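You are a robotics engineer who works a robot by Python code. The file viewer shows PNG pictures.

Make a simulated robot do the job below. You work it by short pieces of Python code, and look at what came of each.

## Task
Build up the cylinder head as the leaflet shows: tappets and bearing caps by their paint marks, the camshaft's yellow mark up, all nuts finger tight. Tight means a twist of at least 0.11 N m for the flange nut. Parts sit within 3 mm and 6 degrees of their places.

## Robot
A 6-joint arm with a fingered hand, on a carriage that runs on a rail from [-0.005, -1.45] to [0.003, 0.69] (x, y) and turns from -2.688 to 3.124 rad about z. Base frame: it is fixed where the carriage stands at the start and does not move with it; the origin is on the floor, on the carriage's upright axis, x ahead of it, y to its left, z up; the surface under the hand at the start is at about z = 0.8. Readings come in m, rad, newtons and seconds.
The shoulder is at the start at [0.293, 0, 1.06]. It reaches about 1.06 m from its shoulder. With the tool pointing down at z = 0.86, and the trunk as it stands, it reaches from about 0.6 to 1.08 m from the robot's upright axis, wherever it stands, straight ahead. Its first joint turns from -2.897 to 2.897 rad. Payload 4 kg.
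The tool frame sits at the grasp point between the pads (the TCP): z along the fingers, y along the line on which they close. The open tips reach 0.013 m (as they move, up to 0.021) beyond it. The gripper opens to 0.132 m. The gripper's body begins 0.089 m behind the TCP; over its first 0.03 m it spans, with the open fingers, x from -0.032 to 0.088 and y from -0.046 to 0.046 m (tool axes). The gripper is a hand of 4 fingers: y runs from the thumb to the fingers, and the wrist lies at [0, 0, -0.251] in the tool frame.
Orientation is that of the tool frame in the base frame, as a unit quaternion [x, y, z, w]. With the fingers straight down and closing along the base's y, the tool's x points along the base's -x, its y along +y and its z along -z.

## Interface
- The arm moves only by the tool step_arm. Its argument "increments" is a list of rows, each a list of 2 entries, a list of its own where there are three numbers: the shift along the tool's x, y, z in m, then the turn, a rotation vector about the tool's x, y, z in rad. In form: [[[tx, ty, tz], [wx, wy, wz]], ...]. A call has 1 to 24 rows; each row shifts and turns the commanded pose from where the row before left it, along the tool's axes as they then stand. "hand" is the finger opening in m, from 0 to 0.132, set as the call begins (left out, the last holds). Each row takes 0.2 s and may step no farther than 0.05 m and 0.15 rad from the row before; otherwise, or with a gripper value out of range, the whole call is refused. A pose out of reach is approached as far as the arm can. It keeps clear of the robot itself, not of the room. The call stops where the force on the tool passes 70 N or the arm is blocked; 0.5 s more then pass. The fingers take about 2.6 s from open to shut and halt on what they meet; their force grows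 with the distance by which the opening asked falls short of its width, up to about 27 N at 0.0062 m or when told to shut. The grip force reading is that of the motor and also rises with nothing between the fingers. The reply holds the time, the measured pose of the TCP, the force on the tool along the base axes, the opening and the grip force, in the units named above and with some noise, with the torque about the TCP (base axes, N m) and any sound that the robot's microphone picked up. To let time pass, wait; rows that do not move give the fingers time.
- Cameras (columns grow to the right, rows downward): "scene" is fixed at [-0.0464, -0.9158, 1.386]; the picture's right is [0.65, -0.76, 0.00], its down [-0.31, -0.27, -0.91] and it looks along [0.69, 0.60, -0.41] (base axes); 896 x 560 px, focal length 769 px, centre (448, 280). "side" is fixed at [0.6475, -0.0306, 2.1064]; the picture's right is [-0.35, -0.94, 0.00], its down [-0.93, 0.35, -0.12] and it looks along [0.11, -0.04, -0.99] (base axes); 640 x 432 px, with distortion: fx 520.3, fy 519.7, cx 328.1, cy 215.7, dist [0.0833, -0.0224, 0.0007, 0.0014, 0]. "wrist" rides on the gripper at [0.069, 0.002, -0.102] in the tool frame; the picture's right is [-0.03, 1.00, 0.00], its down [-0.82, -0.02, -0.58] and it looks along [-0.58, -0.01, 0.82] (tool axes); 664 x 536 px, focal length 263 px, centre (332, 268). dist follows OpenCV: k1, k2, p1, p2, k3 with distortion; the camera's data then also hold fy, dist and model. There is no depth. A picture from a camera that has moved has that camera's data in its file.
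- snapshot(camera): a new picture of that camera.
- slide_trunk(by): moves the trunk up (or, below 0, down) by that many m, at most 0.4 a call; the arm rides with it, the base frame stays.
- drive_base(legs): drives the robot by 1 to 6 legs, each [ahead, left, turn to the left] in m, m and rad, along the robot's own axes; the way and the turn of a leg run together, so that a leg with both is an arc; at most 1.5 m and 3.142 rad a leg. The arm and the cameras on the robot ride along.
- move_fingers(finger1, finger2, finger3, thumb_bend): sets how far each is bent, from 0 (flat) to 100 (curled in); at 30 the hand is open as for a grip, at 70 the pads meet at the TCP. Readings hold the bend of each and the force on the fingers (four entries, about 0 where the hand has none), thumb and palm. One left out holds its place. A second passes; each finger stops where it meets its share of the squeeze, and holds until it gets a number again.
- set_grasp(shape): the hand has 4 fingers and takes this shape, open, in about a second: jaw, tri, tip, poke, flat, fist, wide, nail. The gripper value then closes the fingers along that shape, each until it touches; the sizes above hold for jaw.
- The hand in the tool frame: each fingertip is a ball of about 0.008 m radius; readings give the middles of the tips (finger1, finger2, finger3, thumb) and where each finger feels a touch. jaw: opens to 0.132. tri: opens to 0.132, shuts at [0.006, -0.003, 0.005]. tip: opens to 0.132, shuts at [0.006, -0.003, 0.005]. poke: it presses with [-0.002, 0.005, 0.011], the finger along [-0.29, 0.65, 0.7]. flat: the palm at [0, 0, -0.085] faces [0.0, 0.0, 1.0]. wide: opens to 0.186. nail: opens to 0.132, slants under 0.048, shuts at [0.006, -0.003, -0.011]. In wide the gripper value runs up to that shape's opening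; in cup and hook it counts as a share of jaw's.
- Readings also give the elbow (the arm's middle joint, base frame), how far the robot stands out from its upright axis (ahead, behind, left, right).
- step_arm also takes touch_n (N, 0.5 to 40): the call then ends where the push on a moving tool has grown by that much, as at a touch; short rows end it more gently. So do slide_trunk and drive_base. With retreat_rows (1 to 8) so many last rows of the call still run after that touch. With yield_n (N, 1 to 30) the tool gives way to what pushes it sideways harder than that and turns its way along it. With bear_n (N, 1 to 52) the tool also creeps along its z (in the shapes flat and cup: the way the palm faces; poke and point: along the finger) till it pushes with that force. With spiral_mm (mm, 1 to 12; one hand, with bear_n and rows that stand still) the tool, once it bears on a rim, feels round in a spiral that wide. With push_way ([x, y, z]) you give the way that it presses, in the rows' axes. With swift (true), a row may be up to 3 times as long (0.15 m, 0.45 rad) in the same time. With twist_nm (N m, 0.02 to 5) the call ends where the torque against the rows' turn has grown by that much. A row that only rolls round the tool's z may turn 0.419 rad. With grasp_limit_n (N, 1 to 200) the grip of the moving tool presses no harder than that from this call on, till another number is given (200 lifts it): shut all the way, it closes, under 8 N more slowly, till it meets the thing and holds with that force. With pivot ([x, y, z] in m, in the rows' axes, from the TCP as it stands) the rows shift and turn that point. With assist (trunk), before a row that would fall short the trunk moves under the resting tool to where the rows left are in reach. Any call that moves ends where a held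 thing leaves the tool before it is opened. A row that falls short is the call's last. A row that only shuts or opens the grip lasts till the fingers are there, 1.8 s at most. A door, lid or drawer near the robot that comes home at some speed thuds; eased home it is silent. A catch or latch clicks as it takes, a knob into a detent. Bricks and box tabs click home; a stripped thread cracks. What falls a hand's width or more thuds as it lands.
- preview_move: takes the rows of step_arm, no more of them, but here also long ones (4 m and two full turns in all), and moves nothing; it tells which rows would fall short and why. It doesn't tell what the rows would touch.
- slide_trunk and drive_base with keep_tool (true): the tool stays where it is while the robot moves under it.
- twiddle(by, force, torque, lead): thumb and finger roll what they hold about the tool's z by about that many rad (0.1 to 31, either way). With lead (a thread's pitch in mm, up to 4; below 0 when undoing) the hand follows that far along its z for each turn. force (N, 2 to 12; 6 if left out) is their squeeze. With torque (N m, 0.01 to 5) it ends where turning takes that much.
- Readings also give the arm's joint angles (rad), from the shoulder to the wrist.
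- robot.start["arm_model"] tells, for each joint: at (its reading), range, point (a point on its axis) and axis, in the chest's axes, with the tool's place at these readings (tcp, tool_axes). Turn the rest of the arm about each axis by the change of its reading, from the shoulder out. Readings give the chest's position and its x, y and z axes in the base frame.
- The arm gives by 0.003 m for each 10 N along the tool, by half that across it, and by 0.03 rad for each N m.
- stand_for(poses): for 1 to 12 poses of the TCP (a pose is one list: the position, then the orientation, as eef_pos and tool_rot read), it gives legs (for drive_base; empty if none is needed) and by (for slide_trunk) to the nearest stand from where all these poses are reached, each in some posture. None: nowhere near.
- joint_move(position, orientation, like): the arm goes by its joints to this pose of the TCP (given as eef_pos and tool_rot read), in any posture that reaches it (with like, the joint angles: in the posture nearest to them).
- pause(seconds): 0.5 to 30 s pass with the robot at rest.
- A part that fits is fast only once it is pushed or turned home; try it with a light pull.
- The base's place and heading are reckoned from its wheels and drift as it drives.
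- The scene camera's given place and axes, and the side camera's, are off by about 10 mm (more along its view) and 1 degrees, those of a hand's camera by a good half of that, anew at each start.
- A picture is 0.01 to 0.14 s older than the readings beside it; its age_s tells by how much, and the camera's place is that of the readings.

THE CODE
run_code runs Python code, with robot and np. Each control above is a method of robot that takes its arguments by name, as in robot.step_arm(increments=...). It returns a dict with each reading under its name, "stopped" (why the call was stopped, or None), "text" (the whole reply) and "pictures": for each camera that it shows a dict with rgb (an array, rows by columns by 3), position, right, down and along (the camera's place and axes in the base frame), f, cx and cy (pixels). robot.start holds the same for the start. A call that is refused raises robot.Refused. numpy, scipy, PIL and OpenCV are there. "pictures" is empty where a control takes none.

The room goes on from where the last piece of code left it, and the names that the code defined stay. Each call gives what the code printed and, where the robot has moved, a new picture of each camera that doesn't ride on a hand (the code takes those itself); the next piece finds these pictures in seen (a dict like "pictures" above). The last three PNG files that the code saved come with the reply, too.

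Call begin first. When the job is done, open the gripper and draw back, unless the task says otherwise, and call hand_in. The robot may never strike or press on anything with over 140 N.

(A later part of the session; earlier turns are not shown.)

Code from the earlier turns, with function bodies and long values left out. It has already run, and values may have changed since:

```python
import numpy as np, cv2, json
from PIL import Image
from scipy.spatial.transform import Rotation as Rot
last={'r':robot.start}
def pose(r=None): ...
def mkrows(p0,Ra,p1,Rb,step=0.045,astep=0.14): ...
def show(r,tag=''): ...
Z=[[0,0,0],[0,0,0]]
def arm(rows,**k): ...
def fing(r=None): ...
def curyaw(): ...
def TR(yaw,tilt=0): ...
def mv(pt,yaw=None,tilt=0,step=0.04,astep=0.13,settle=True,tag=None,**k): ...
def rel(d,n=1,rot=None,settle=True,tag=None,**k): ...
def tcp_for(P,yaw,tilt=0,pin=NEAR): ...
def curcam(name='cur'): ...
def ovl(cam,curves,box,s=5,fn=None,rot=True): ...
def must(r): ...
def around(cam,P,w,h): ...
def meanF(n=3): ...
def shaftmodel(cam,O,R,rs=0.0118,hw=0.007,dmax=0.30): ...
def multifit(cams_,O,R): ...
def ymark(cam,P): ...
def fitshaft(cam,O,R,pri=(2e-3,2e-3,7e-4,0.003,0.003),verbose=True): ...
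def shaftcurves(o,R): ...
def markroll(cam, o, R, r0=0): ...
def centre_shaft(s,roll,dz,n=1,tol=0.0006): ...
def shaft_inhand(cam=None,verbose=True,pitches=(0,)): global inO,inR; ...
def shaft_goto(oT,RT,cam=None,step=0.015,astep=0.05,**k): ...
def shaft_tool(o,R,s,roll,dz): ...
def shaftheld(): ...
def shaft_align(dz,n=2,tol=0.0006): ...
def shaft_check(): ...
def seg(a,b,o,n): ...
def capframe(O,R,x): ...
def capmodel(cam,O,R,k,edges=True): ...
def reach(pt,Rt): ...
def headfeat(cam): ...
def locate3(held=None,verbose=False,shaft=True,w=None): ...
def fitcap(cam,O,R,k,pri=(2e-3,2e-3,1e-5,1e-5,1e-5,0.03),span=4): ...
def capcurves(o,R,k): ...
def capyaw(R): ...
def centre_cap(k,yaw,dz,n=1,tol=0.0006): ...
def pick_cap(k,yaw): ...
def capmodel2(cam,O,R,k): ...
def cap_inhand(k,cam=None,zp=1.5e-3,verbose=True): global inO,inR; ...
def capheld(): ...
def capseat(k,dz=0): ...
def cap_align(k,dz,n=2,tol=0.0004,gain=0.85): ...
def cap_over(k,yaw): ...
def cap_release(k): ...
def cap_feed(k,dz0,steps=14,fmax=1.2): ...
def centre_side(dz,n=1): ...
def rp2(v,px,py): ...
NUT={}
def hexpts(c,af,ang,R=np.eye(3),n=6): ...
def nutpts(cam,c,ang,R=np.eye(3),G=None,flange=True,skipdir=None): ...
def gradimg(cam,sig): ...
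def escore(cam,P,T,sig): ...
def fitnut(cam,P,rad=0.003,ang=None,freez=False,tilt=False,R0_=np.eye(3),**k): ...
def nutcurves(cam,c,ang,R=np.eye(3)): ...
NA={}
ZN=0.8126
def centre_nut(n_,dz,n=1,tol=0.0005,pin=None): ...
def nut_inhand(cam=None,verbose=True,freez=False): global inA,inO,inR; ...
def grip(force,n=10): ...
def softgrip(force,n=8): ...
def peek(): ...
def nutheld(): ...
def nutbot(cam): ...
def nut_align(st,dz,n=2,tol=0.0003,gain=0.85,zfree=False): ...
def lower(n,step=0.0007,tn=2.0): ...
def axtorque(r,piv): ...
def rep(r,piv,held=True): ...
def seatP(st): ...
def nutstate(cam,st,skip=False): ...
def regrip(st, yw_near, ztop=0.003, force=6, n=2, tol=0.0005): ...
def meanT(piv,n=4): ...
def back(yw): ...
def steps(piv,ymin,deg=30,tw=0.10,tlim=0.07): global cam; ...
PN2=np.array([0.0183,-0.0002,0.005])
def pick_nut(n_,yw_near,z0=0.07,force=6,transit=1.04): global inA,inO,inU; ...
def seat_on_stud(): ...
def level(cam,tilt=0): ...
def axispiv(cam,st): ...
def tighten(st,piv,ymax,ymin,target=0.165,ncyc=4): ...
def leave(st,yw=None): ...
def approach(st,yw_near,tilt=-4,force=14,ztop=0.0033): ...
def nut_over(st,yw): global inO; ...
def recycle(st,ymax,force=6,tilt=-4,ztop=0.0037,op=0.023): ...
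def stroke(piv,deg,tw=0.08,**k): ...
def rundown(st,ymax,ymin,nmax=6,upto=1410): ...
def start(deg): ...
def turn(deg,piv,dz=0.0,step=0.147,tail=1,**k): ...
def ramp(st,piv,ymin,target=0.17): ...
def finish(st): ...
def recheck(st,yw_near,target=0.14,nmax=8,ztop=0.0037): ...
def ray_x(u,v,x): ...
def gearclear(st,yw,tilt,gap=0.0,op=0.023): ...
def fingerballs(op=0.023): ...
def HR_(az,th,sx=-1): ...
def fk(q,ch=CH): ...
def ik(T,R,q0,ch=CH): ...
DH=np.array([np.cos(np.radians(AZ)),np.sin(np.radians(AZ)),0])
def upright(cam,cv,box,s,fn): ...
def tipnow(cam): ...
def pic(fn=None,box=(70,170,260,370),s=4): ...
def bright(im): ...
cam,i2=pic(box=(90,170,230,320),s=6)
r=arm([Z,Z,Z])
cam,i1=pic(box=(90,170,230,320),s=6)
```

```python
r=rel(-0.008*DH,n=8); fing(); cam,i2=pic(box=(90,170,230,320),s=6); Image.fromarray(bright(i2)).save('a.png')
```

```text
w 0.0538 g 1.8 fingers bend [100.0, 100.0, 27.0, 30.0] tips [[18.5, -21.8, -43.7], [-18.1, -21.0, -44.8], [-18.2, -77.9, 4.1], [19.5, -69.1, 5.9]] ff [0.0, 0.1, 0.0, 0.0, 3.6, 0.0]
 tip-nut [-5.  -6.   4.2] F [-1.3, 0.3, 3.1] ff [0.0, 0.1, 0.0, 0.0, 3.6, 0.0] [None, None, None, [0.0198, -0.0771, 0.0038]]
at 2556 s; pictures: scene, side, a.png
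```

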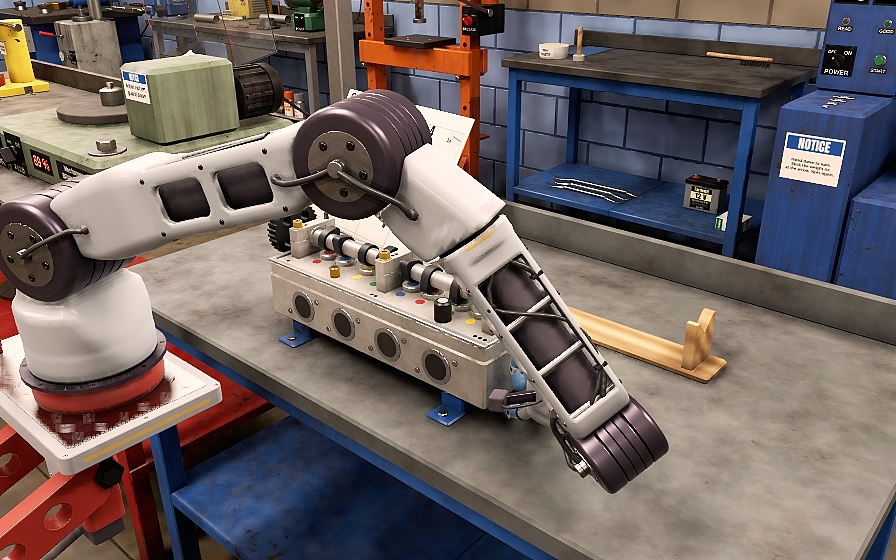

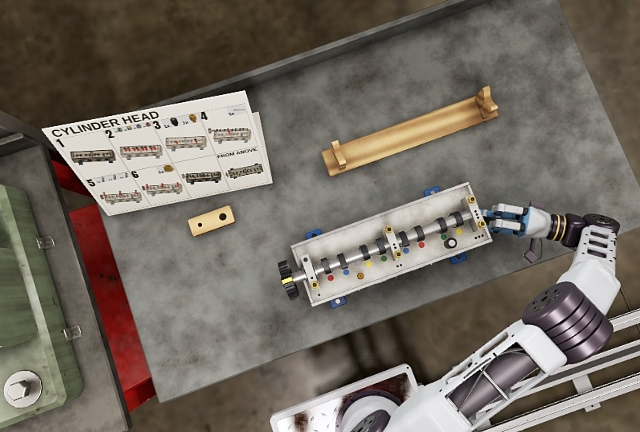

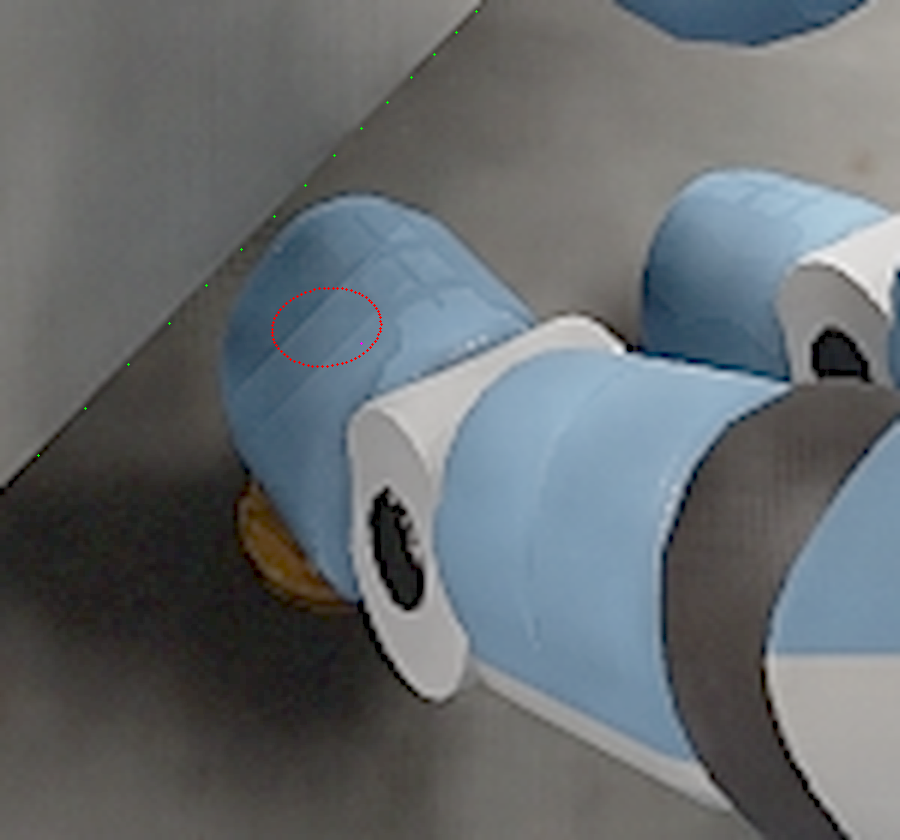

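```python
p,R=pose(); q,e=ik(p-0.068*DH,R,np.array(last['r']['joint angles'])); print(np.round(q,3),e)
ims=[]
for i in range(4):
    r=rel(-0.017*DH,n=9); cam,im=pic(box=(90,170,230,320),s=3); ims.append(im); print(r['joint angles'][5])
    if r['stopped'] or not 1.0<r['finger forces'][4]<7: break
Image.fromarray(bright(np.hstack(ims))).save('a.png')
```

```text
[ 1.285  1.239  0.     1.113  0.917  1.952 -2.526] 2.809862744260253e-08
 tip-nut [-13.2 -20.3   3.8] F [0.5, 0.9, 3.3] ff [0.0, 0.0, 0.0, 0.0, 3.5, 0.0] [None, None, None, [0.0204, -0.0751, 0.0059]]
1.857
 tip-nut [-21.8 -34.4   4.2] F [0.6, 0.6, 3.3] ff [0.1, 0.0, 0.1, 0.0, 4.5, 0.0] [None, None, None, [0.0196, -0.0758, 0.0053]]
1.887
 tip-nut [-32.4 -50.6   3.8] F [-0.3, 1.5, 3.1] ff [0.1, 0.0, 0.0, 0.0, 4.0, 0.0] [None, None, None, [0.0178, -0.0769, 0.0061]]
1.916
 tip-nut [-41.1 -64.7   3.3] F [-0.1, 1.0, 3.3] ff [0.0, 0.1, 0.0, 0.0, 4.1, 0.1] [None, None, None, [0.0193, -0.0754, 0.0049]]
1.948
at 2566 s; pictures: scene, side, a.png
```

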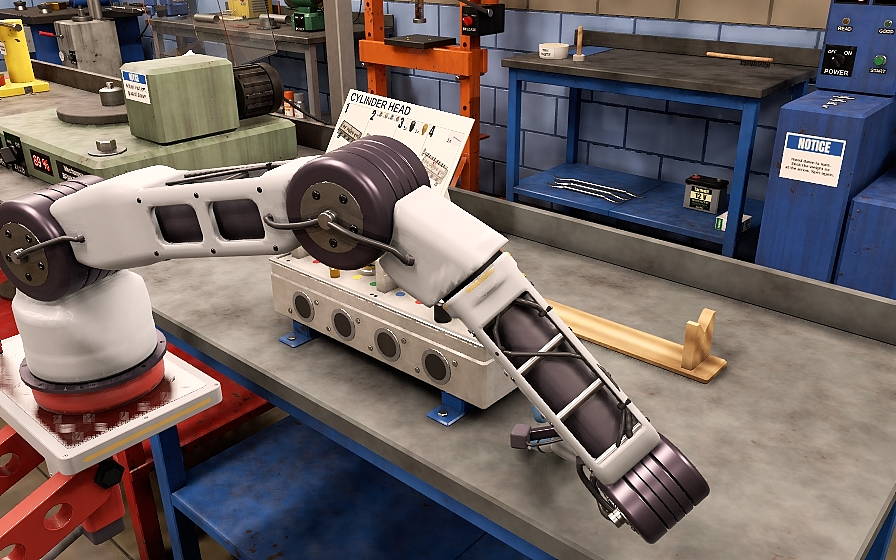

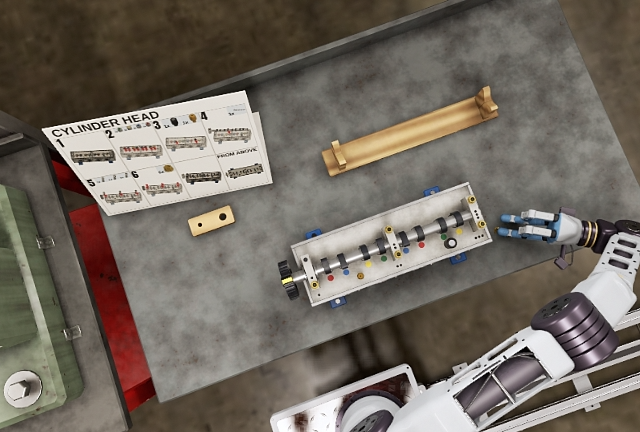

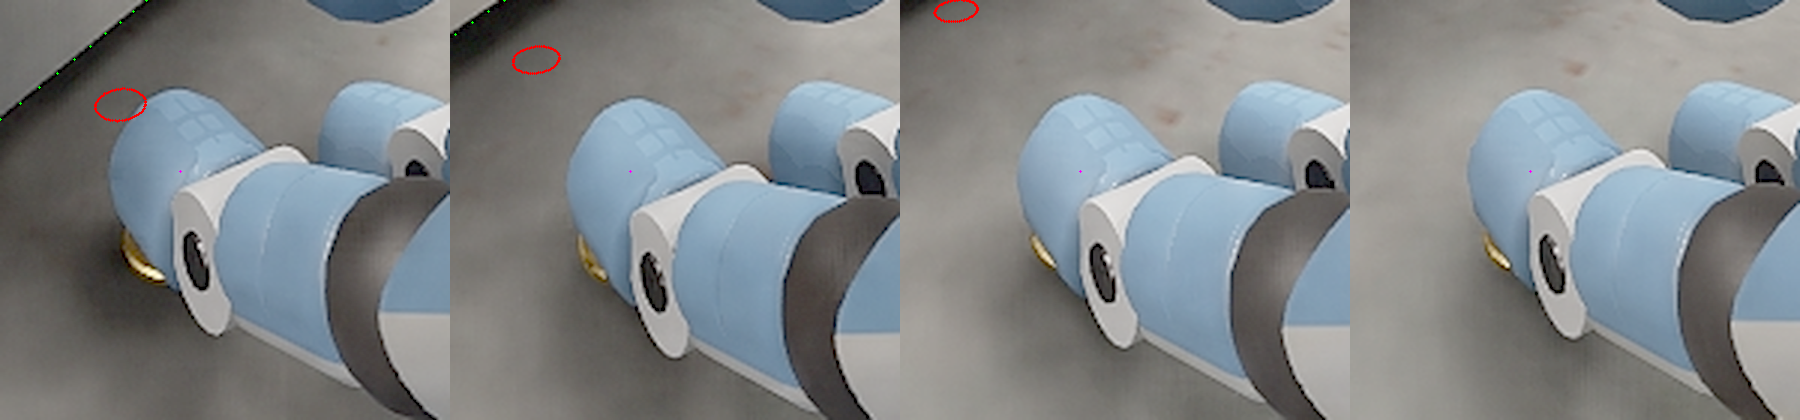

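```python
must(rel([0,0,0.022],n=8)); cam,im=pic(); P=tipnow(cam)
c,a,_,s=fitnut(cam,np.array([P[0],P[1],ZN]),rad=0.005); print(c,a,s)
p,Rc=pose(); T2=np.array([0.62,-0.54,0.97]); R2=TR(-30,0); rows=mkrows(p,Rc,T2,R2,step=0.02,astep=0.1); q=np.array(last['r']['joint angles'])
for s_ in np.linspace(0,1,6):
    Rs=Rc@Rot.from_rotvec(Rot.from_matrix(Rc.T@R2).as_rotvec()*s_).as_matrix(); q,e=ik(p+(T2-p)*s_,Rs,q); print(np.round(q,2),np.round(p+(T2-p)*s_+Rs@np.array([0.018,-0.08,0.005]),3))
must(arm(rows+[Z])); r=robot.set_grasp(shape='tip'); last['r']=r; r=arm([Z,Z],hand=0.024); fing()
cam=curcam(); c,a,_,s=fitnut(cam,np.array([P[0],P[1],ZN]),rad=0.006); print(c,a,s); NUT['F']=c; NA['F']=a
ovl(cam,nutcurves(cam,c,a),around(cam,c,60,45),6,fn='a.png');
```

```text
tip-nut [-40.9 -65.2  24.4] F [0.1, 0.4, -0.5] ff [0.0, 0.1, 0.0, 0.0, 0.0, 0.0] None
[ 0.6084 -0.4641  0.8126] 40.767010437270265 5.38
[ 1.29  1.21  0.    1.12  0.92  1.96 -2.51] [ 0.606 -0.465  0.829]
[ 1.27  1.07  0.    1.17  0.78  1.79 -2.49] [ 0.593 -0.498  0.846]
[ 1.23  0.94  0.    1.22  0.62  1.6  -2.45] [ 0.582 -0.53   0.869]
[ 1.18  0.82  0.    1.29  0.46  1.41 -2.38] [ 0.574 -0.558  0.898]
[ 1.11  0.72  0.    1.37  0.25  1.22 -2.26] [ 0.567 -0.582  0.93 ]
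[ 1.03  0.64  0.    1.45 -0.    1.05 -2.08] [ 0.564 -0.6    0.965]
 w 0.0235 g 0.0 tip bend [63.0, 63.0, 63.0, 63.0] tips [[18.0, 20.1, 5.2], [-18.3, 19.6, 4.8], [-18.5, -19.7, 4.3], [17.7, -20.0, 4.3]] ff [0.1, 0.1, 0.1, 0.1, 0.0, 0.0]
[ 0.6076 -0.4652  0.8126] 23.176986103085827 11.32
at 2575 s; pictures: scene, side, a.png
```

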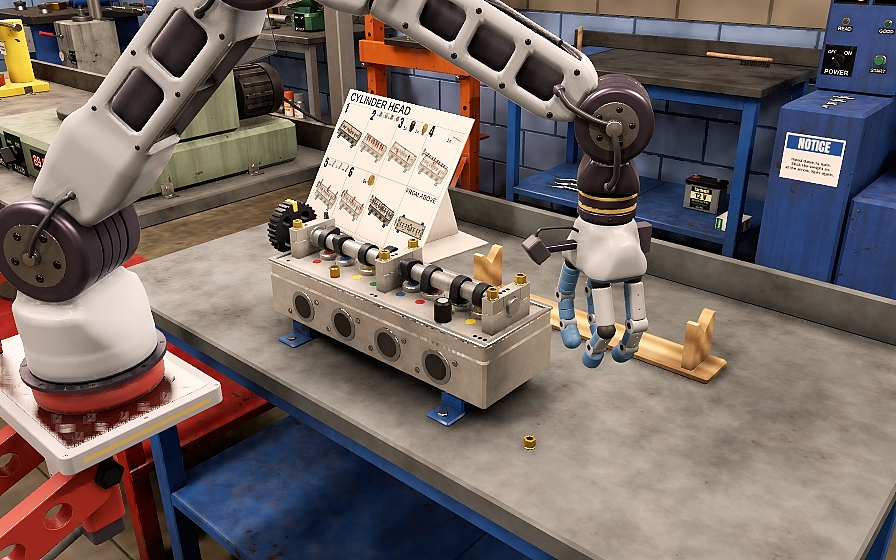

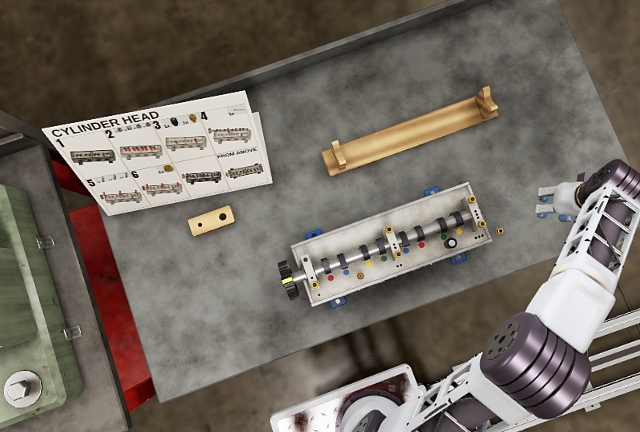

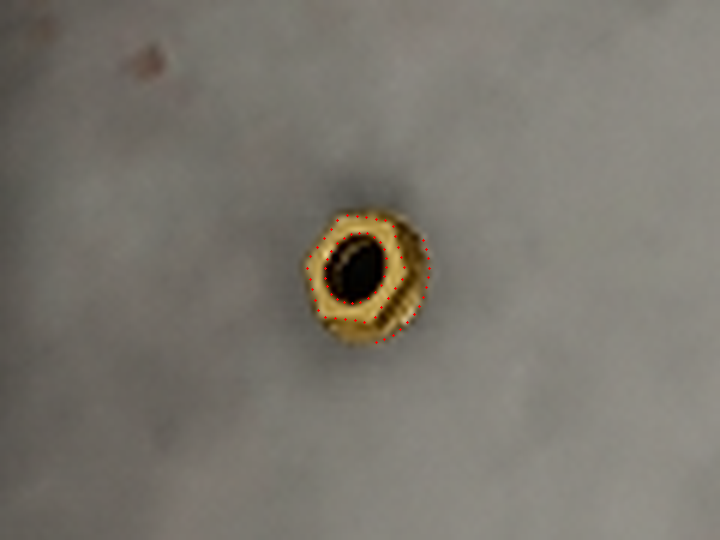

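```python
n_='F'; yw=-277; tl=-20
must(mv([0.62,-0.55,0.99],-150,0,settle=False)); must(mv([0.62,-0.55,0.99],yw,0,settle=False))
must(mv(tcp_for(NUT[n_]+[0,-0.035,0.05],yw,tl,PN2),yw,tl))
must(mv(tcp_for(NUT[n_]+[0,-0.004,0.018],yw,tl,PN2),yw,tl,touch_n=4))
cam=curcam(); c,a,_,s=fitnut(cam,np.array([*NUT[n_][:2],ZN])); print(c,a,s); NUT[n_]=c; NA[n_]=a
yw=yw+((a-yw+30)%60-30); print(yw)
if abs(yw+270)<20:
    must(mv(tcp_for(c+[0,0,0.014],yw,tl,PN2),yw,tl,touch_n=3)); centre_nut(n_,0.014,pin=PN2)
    must(rel([0,0,-0.011],n=3,touch_n=3)); cam,c,a=centre_nut(n_,0.002,n=2,pin=PN2)
    rel([0,0,c[2]-0.0025-(cam['tp']+cam['tR']@PN2)[2]],n=5,touch_n=2.5); cam0,c,a=centre_nut(n_,-0.0025,n=1,tol=0.0012,pin=PN2); print(meanF())
    ims=[ovl(cam0,nutcurves(cam0,c,a),(280,185,380,275),4)]
    arm([Z,Z],hand=0.015,grasp_limit_n=5); softgrip(5); print(last['r']['finger forces'],last['r'].get('touch'))
    ims.append(ovl(curcam(),[],(280,185,380,275),4)); z0=pose()[0][2]; ff=last['r']['finger forces']
    if min(ff[0],ff[4])>2:
        must(rel([0,-0.003,0.006],n=3,touch_n=4)); ff=last['r']['finger forces']; print(ff,last['r'].get('touch')); ims.append(ovl(curcam(),[],(280,185,380,275),4))
    Image.fromarray(np.hstack(ims)).save('a.png')
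```

```text
[ 0.608  -0.4648  0.8126] 23.429701211148625 9.3
-276.57029878885135
 err [ 0.07  0.79 -0.31] 29.5 9.98
 err [0.02 0.47 1.18] -27.5 10.05
 err [-0.03  0.19 -0.79] -28.5 10.52
 err [ 0.24  0.93 -0.02] 29.9 11.01
 err [-0.59 -0.54  0.66] -28.8 10.46
 err [-0.85 -1.21 -0.08] -28.6 9.95
 err [-0.66  0.44 -0.33] -28.9 10.08
[-0.17 -0.06 -0.1 ]
[4.6, 0.0, 0.1, 0.0, 4.3, 0.0] [[0.0188, 0.0086, 0.0058], None, None, [0.0175, -0.0063, 0.005]]
[4.6, 0.0, 0.0, 0.0, 4.7, 0.0] [[0.0186, 0.0069, 0.0052], None, None, [0.0176, -0.006, 0.0049]]
at 2598 s; pictures: scene, side, a.png
```

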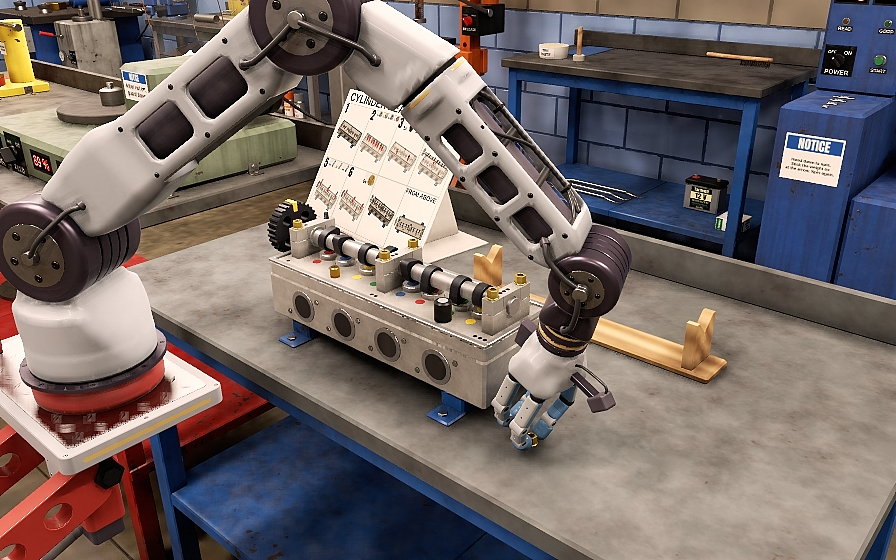

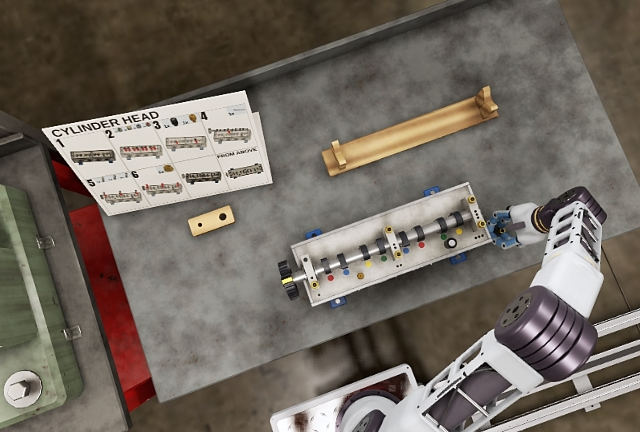

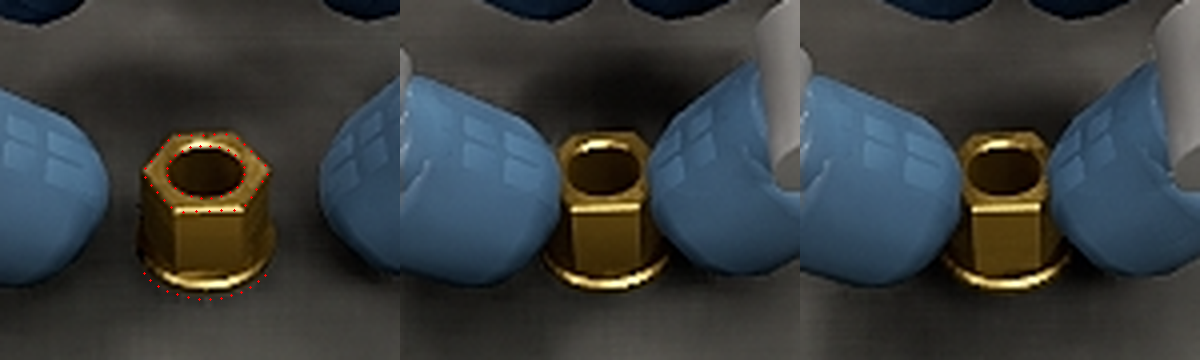

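```python
must(rel([0.035,-0.09,0.003],n=5)); ff=last['r']['finger forces']; print(ff)
p,R=pose(); r=arm([[list(R.T@[0,0,-0.001]),[0,0,0]]]*12+[Z],touch_n=2.0); show(r); print(z0)
assert abs(pose()[0][2]-z0)<0.0025
arm([Z,Z],hand=0.024); must(rel([0,-0.003,0.02],n=4)); p,R=pose(); P=p+R@PN2
cam=curcam(); c,a,_,s=fitnut(cam,np.array([P[0],P[1]+0.003,ZN])); print(c,a,s); NUT['F']=c; NA['F']=a
must(rel([0,0,0.08],n=3,settle=False))
pick_nut('F',-100,transit=0.92)
```

```text
[4.5, 0.1, 0.0, 0.0, 4.5, 0.0]
 t 2602.2 p [ 0.6441 -0.5425  0.8215] rpy [ -0.14 -19.92  83.27] F [-0.1, -0.2, 0.1] T [0.0, 0.01, 0.0] w 0.0055 g 4.9 stop stopped in row 11: the force on the tool changed by as much as was asked; the commanded pose now lies on the row's line, as far along as the tool got
0.8218
[ 0.6414 -0.5582  0.8126] 24.258162920965844 9.77
[ 0.643  -0.5566  0.8126] 23.827701835054548 15.33
 err [ 1.44  1.36 -0.22] 29.7 15.29
 err [0.01 0.06 0.51] -29.4 15.35
 err [0.03 0.4  0.12] 29.0 15.52
 err [-0.07  0.32 -0.28] -29.8 14.98
[5.0, 0.0, 0.0, 0.1, 5.0, 0.0] [[0.0182, 0.0058, 0.0052], None, None, [0.0178, -0.0069, 0.0045]]
 before [18.6  -0.29  2.77] 30.178154633678716
 nut in hand [18.1  -0.1   2.78] flat 29.1 tilt [-3.4  3.1] 13.93
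[5.1, 0.1, 0.0, 0.0, 5.1, 0.0] [[0.018, 0.0055, 0.0049], None, None, [0.0176, -0.0069, 0.0041]]
at 2623 s; pictures: scene, side, a.png
```

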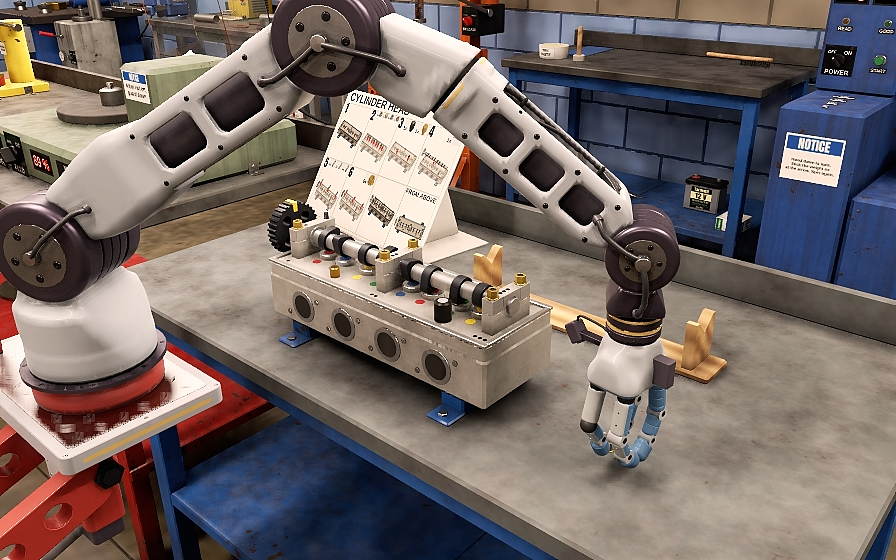

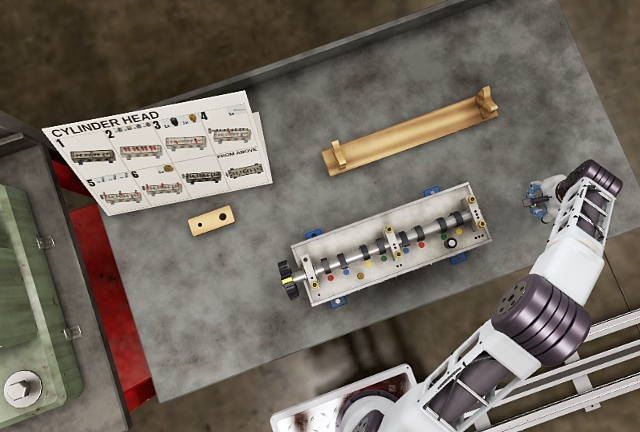

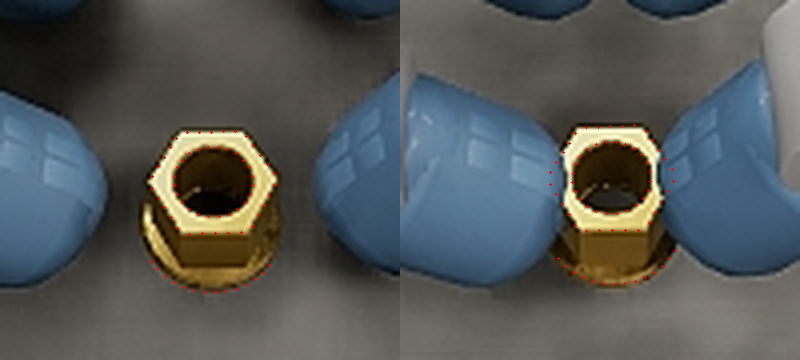

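```python
st=(1,1); cam,e=nut_over(st,-36)
if e<0.0009: cam,d=seat_on_stud()
```

```text
nut in hand [18.11  0.05  2.78] flat 28.5 tilt [-1.8 -0.7] 10.34
 nut err [ -0.04   4.34 -23.9 ] [-0.18 -0.17] (63, 111, 0.34)
 nut err [ 0.24  1.16 -3.34] [-0.11 -0.23] (69, 129, 0.4)
 nut err [  0.24   1.21 -16.25] [-0.11 -0.23] (73, 129, 0.36)
 nut err [ 0.25 -0.26 -3.15] [-0.13 -0.26] (86, 129, 0.27)
 nut in hand [18.13  0.06  2.78] flat -29.3 tilt [-1.8 -0.9] 10.54
 nut err [ 0.25 -0.27 -8.14] [-0.13 -0.26] (86, 129, 0.26)
 nut err [-0.86  0.23 -2.28] [-0.13 -0.24] (78, 124, 0.23)
 nut err [ 0.34 -1.05 -0.73] [-0.16 -0.23] (76, 129, 0.27)
 nut err [-0.29  0.26  0.  ] [-0.11 -0.26] (78, 130, 0.31)
 nut in hand [18.11 -0.67  2.78] flat 29.5 tilt [ 0.2 -2.4] 10.86
[5.2, 0.0, 0.0, 0.0, 5.3, 0.1]
 stop False bot [-0.02  0.06 -5.78] F [-0.3   0.41  0.9 ] []
 nut in hand [18.16 -0.02  2.78] flat 29.1 tilt [ 0.2 -0.5] 11.07
[5.4, 0.2, 0.1, 0.1, 5.2, 0.0] [[0.0184, 0.0081, 0.0055], None, None, [0.0184, -0.005, 0.0047]]
at 2635 s; pictures: scene, side, b.png, a.png
```

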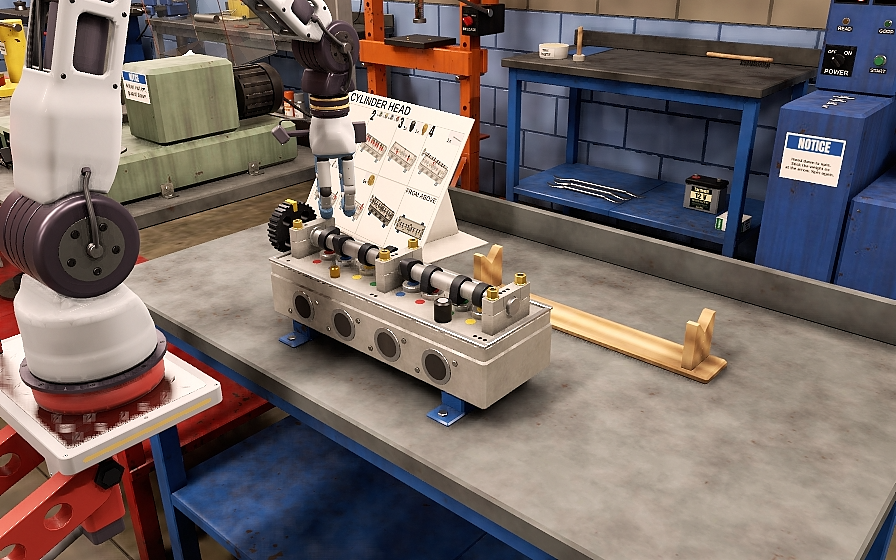

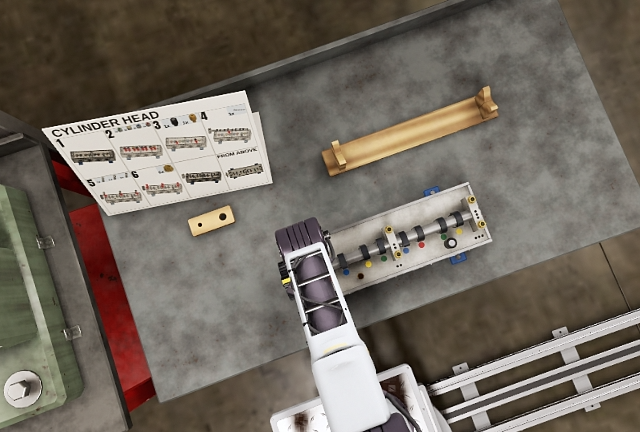

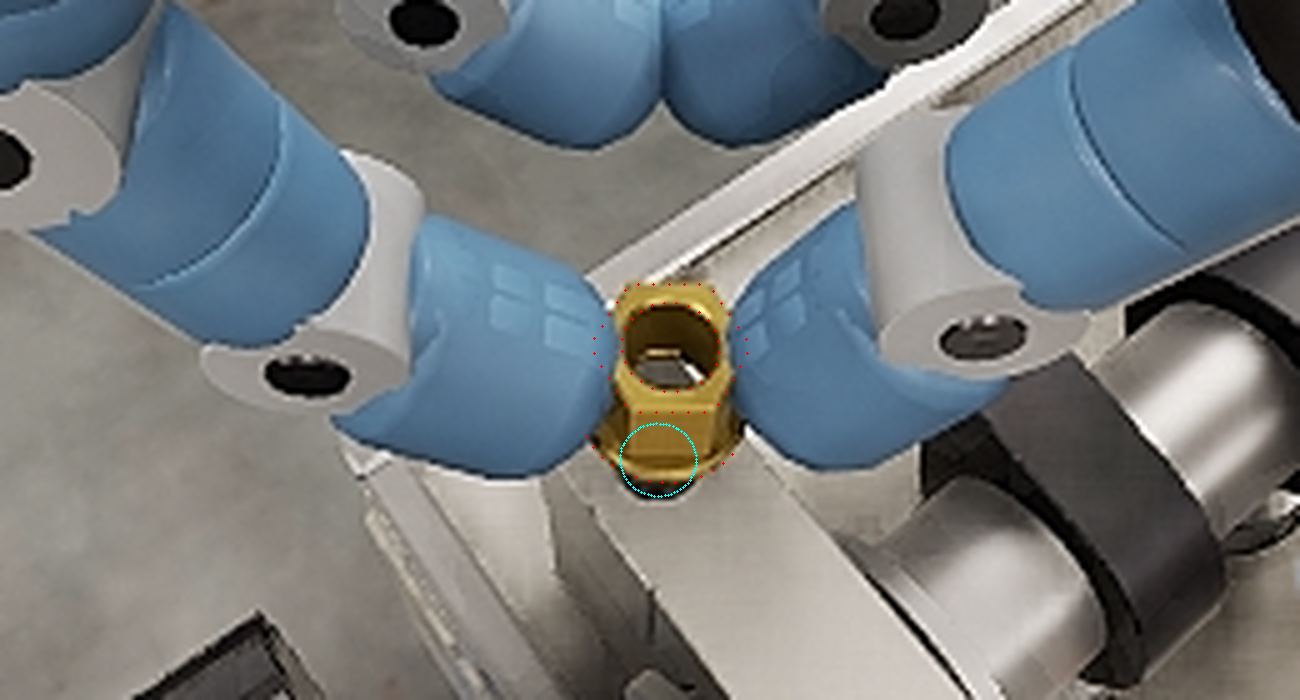

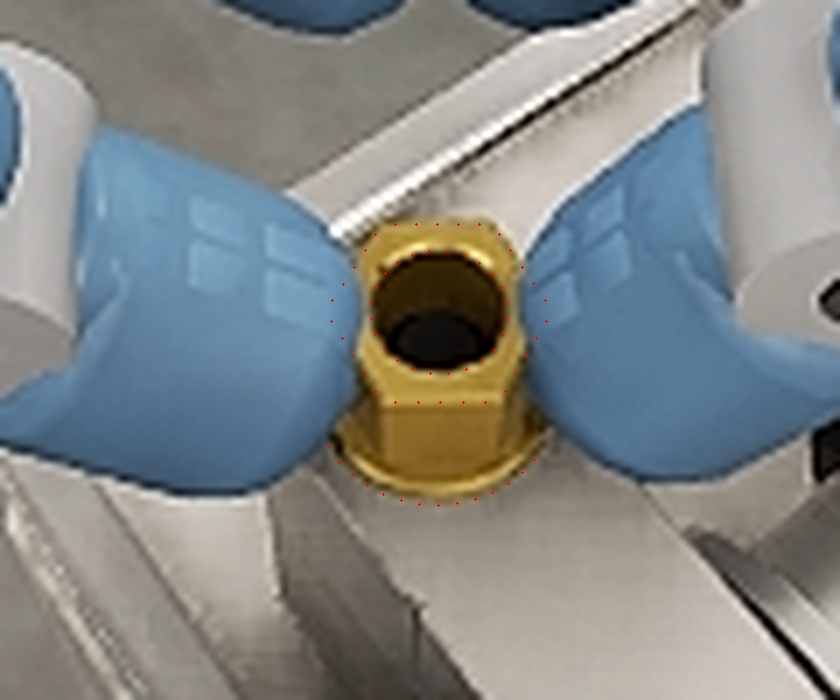

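```python
cam=lower(3,0.0005,2.0)
r=start(72)
if not r['stopped']: piv,done=rundown(st,-38,-108,11); print(done)
```

```text
stop True bot [-0.    0.26 -6.01] F [-0.48  0.27  0.84] []
 nut in hand [18.01 -0.32  2.78] flat -29.8 tilt [-1.4 -0.6] 10.7
   turned to -108.1 F [-1.7, -0.1, 2.2] Tax 0.021 5.2 5.9  []
  nut gap 3.75 mm ang 16.5 lat -0.06 score 10.7
   total 68; grip at yaw -45.2 (pred -45.1) err [0.4 1.1 0. ] 5.9 6.8 [0.1, -1.5, -0.1]
   turned to -108.2 F [-1.4, -0.6, 2.0] Tax -0.010 6.3 7.2  []
  nut gap 3.82 mm ang 15.0 lat -0.45 score 10.6
   total 129; grip at yaw -45.1 (pred -45.2) err [ 0.1 -0.5 -0.5] 4.5 4.2 [0.3, 0.1, 0.4]
   turned to -107.9 F [1.5, -0.6, -0.9] Tax -0.002 5.3 4.6  []
  nut gap 3.53 mm ang 16.4 lat -0.12 score 10.6
   total 188; grip at yaw -45.1 (pred -44.9) err [-0.3  0.1 -0.6] 5.5 5.8 [-0.9, -0.6, 0.2]
   turned to -108.1 F [-0.6, -3.2, -0.4] Tax 0.047 5.9 6.2  []
  nut gap 3.22 mm ang 17.5 lat -0.02 score 11.0
   total 247; grip at yaw -42.5 (pred -45.1) err [ 0.6 -0.2 -0. ] 5.0 5.0 [-0.2, -0.2, 0.5]
   turned to -107.8 F [0.5, 0.2, -0.6] Tax 0.057 5.5 5.7  []
  nut gap 3.00 mm ang 14.0 lat -0.12 score 10.7
   total 310; grip at yaw -44.8 (pred -44.8) err [-0.6  0.7  0.6] 4.7 4.9 [0.5, -0.4, 0.7]
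   turned to -108.2 F [2.1, -0.1, 0.1] Tax 0.048 5.8 4.2  []
  nut gap 2.96 mm ang 16.7 lat -0.46 score 10.7
   total 367; grip at yaw -45.3 (pred -45.2) err [ 0.3 -0.6 -0.3] 4.9 3.8 [0.4, 0.3, -0.3]
   turned to -107.5 F [0.3, 1.0, -0.4] Tax 0.010 4.7 4.4  []
  nut gap 2.90 mm ang 17.7 lat -0.50 score 10.3
   total 426; grip at yaw -44.8 (pred -44.5) err [-0.   0.3 -0.2] 6.7 6.8 [0.6, -0.2, 0.2]
   turned to -107.8 F [2.5, -1.6, 0.5] Tax 0.032 8.0 5.7  []
  nut gap 2.36 mm ang 17.3 lat -0.21 score 10.5
   total 487; grip at yaw -44.8 (pred -44.8) err [-0.1  1.4 -0.4] 4.4 4.3 [-0.7, 0.0, 0.2]
   turned to -108.3 F [0.7, -2.4, 2.3] Tax 0.029 5.9 4.4  []
  nut gap 2.21 mm ang 16.5 lat -0.12 score 10.7
   total 548; grip at yaw -44.9 (pred -45.3) err [ 0.  -0.3 -0.7] 6.4 6.9 [-0.6, -0.9, 0.7]
   turned to -107.9 F [0.3, 0.8, 1.4] Tax 0.001 6.8 7.4  []
  nut gap 2.31 mm ang 16.5 lat -0.34 score 10.6
   total 608; grip at yaw -45.2 (pred -44.9) err [ 0.6  0.  -0.3] 5.5 5.3 [-0.2, 0.4, -0.8]
   turned to -107.8 F [0.0, -0.7, 0.6] Tax 0.024 5.6 5.4  []
  nut gap 1.85 mm ang 14.5 lat -0.42 score 10.6
   total 670; grip at yaw -45.1 (pred -44.8) err [-0.2 -0.5 -0.9] 5.0 4.5 [0.3, 0.4, 0.6]
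   turned to -107.9 F [-0.6, -0.1, 2.0] Tax 0.020 5.4 5.6  []
False
at 2747 s; pictures: scene, side, a.png
```

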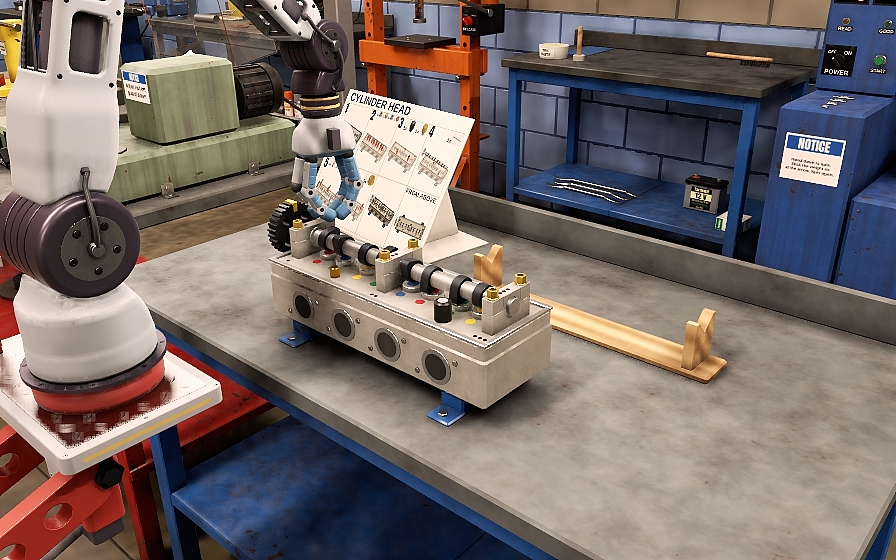

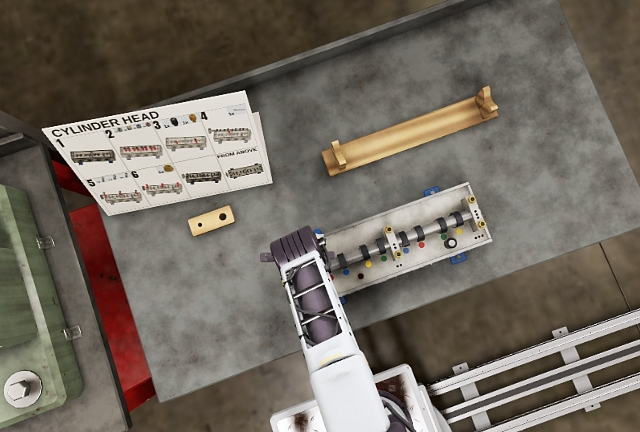

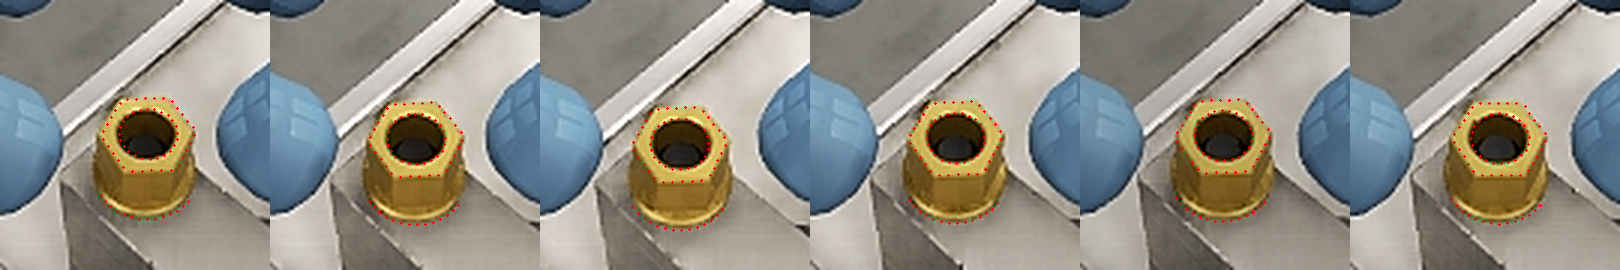

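```python
piv,done=rundown(st,-38,-108,13,upto=1412); print(done,curyaw())
```

```text
nut gap 1.45 mm ang 15.7 lat -0.25 score 10.5
   total 728; grip at yaw -45.1 (pred -44.9) err [-0.1 -0.1 -0.2] 4.7 4.2 [1.2, 1.4, 0.0]
   turned to -107.6 F [0.8, 0.4, -0.1] Tax -0.008 4.7 5.1  []
  nut gap 1.34 mm ang 15.4 lat -0.08 score 10.5
   total 789; grip at yaw -44.8 (pred -44.6) err [ 0.   0.4 -0.1] 5.0 5.3 [-0.2, -0.3, -0.1]
   turned to -107.7 F [-0.6, 1.6, 0.3] Tax -0.009 5.0 5.8  []
  nut gap 1.23 mm ang 18.0 lat -0.19 score 10.5
   total 846; grip at yaw -42.3 (pred -44.7) err [-0.2  0.3 -0.4] 5.6 5.4 [-0.5, -0.4, -0.8]
   turned to -107.8 F [0.0, 0.7, 0.2] Tax -0.024 5.7 5.5  []
  nut gap 1.00 mm ang 16.1 lat -0.12 score 10.6
   total 908; grip at yaw -45.0 (pred -44.8) err [ 0.2  0.3 -0.5] 4.5 5.0 [-0.5, -0.3, 1.1]
   turned to -108.1 F [2.2, 0.1, 0.2] Tax 0.037 5.6 4.5  []
  nut gap 0.51 mm ang 15.8 lat -0.19 score 10.6
   total 968; grip at yaw -44.8 (pred -45.1) err [ 0.6  0.2 -0.3] 4.6 4.3 [0.0, 0.3, -0.4]
   turned to -108.1 F [-0.6, -2.4, -0.9] Tax -0.006 4.9 4.7  []
  nut gap 0.47 mm ang 19.4 lat -0.37 score 10.4
   total 1025; grip at yaw -40.6 (pred -45.1) err [-0.6  0.1 -0.3] 6.0 5.3 [1.6, 1.1, -0.6]
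   turned to -108.2 F [3.5, 0.8, -0.5] Tax -0.002 6.8 4.8  []
  nut gap 0.28 mm ang 12.8 lat -0.17 score 10.7
   total 1091; grip at yaw -45.2 (pred -45.2) err [0.4 0.5 0.1] 5.5 6.0 [-0.8, -0.4, -0.5]
   turned to -108.1 F [-1.1, -0.1, 1.1] Tax -0.008 5.1 6.4  []
  nut gap 0.05 mm ang 14.9 lat -0.15 score 10.8
   total 1149; grip at yaw -44.9 (pred -45.1) err [ 0.8 -0.9 -0.7] 4.7 4.3 [1.0, 0.8, 0.7]
   turned to -108.1 F [-0.7, 0.8, 1.8] Tax -0.045 4.9 5.5  []
  nut gap -0.06 mm ang 14.2 lat -0.23 score 10.7
   total 1210; grip at yaw -45.0 (pred -45.1) err [ 0.6 -0.6  0.4] 5.5 5.7 [0.5, 0.2, -0.3]
   turned to -108.1 F [-1.9, -1.5, 0.0] Tax 0.037 4.8 6.6  []
  nut gap -0.08 mm ang 14.8 lat -0.26 score 10.7
   total 1269; grip at yaw -45.3 (pred -45.1) err [ 0.1 -0.5  0.4] 6.1 5.2 [0.2, 0.1, 0.1]
   turned to -108.0 F [0.0, 0.1, 0.0] Tax 0.040 5.8 6.1  []
  nut gap -0.09 mm ang 16.5 lat -0.21 score 10.8
   total 1328; grip at yaw -44.8 (pred -45.0) err [0.5 0.  0.2] 6.1 4.9 [0.9, 0.7, -0.3]
   turned to -108.1 F [-0.7, 0.9, 0.0] Tax -0.047 5.7 6.1  []
  nut gap -0.56 mm ang 15.5 lat -0.44 score 10.8
   total 1389; grip at yaw -44.9 (pred -45.1) err [ 0.  -0.4 -0. ] 4.3 4.4 [0.5, -0.2, 0.2]
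   turned to -68.7 F [1.3, 0.7, 0.1] Tax 0.016 5.8 4.0  []
  nut gap -0.31 mm ang 55.5 lat -0.40 score 12.2
   total 1409; grip at yaw -65.6 (pred -65.7) err [-0.3 -1.2 -0.5] 5.2 4.9 [0.9, -0.1, 0.6]
True -65.56800556453705
at 2862 s; pictures: scene, side, a.png
```

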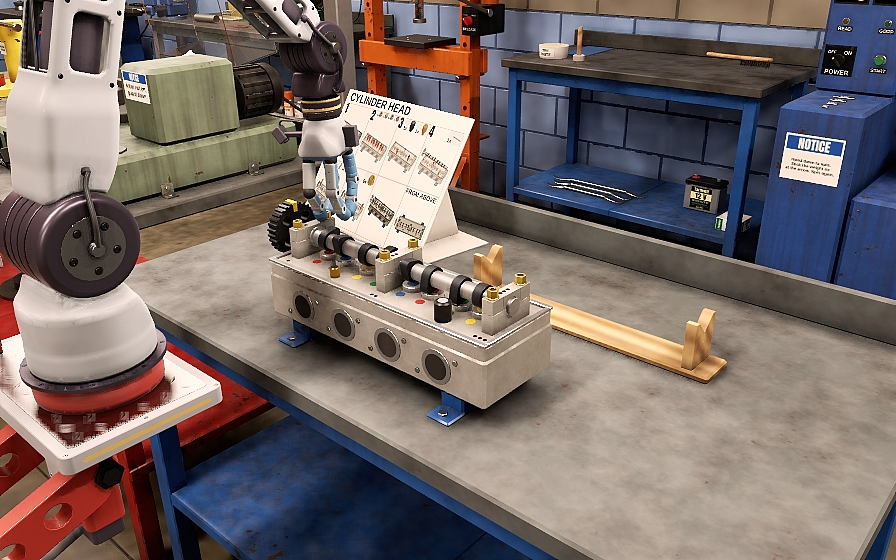

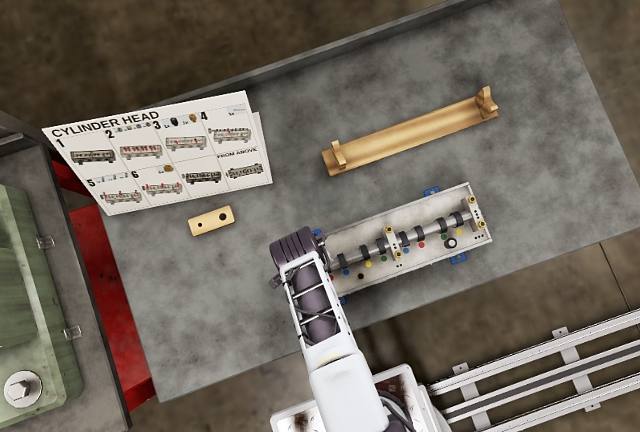

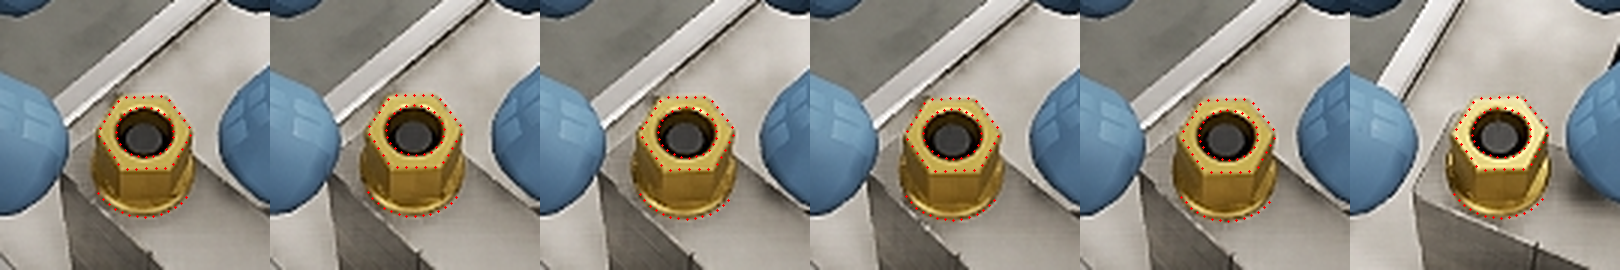

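```python
softgrip(16); t=ramp(st,piv,-110,target=0.16)
for i in range(2):
    if not t and not last['r']['stopped'] and np.hypot(*last['r']['wrist_force'][:2])<8:
        piv,gap,a=recycle(st,-36,force=20,ztop=0.0037); t=ramp(st,piv,-110,target=0.16)
if t: finish(st)
```

```text
T0 0.010 [-0.5 -0.3  0. ]
   yaw -77.3 hand total 1420 T 0.002 [-0.4 -1.6  0.2] 14.7 15.1  []
   yaw -89.4 hand total 1433 T 0.007 [-1.  -0.1  0.5] 14.3 15.1  []
   yaw -101.4 hand total 1445 T -0.007 [-1.7 -1.7 -0.3] 14.1 15.4  []
   yaw -109.7 hand total 1453 T 0.048 [-1.5 -0.6  0.3] 14.2 15.7  []
  nut gap -0.89 mm ang 13.3 lat 0.01 score 11.0
   total 1451; grip at yaw -47.2 (pred -46.7) err [-0.3 -0.8 -0.1] 17.2 16.5 [0.4, 0.5, 0.2]
   T0 -0.007 [0.6 0.4 0.3]
   yaw -58.7 hand total 1462 T 0.074 [0.5 0.4 2.2] 17.8 17.5  []
   yaw -64.6 hand total 1468 T 0.067 [0.  0.  0.5] 17.9 18.0  []
   yaw -76.7 hand total 1480 T 0.093 [-0.2  3.2  0.2] 18.7 17.1  []
   yaw -82.7 hand total 1486 T 0.119 [-0.8  2.1  0.6] 18.9 18.9  []
   yaw -88.9 hand total 1493 T 0.128 [-0.1  0.   0.2] 19.0 19.6  []
   yaw -94.7 hand total 1498 T 0.153 [-1.7  1.   0.7] 18.2 19.9  []
   yaw -100.6 hand total 1504 T 0.171 [ 1.4  0.9 -0.1] 20.9 19.1  []
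   confirm 0.167
  nut gap -0.99 mm ang 32.0 lat 0.17 score 11.5
final total 1492 0.167
at 2922 s; pictures: scene, side, a.png, b.png
```

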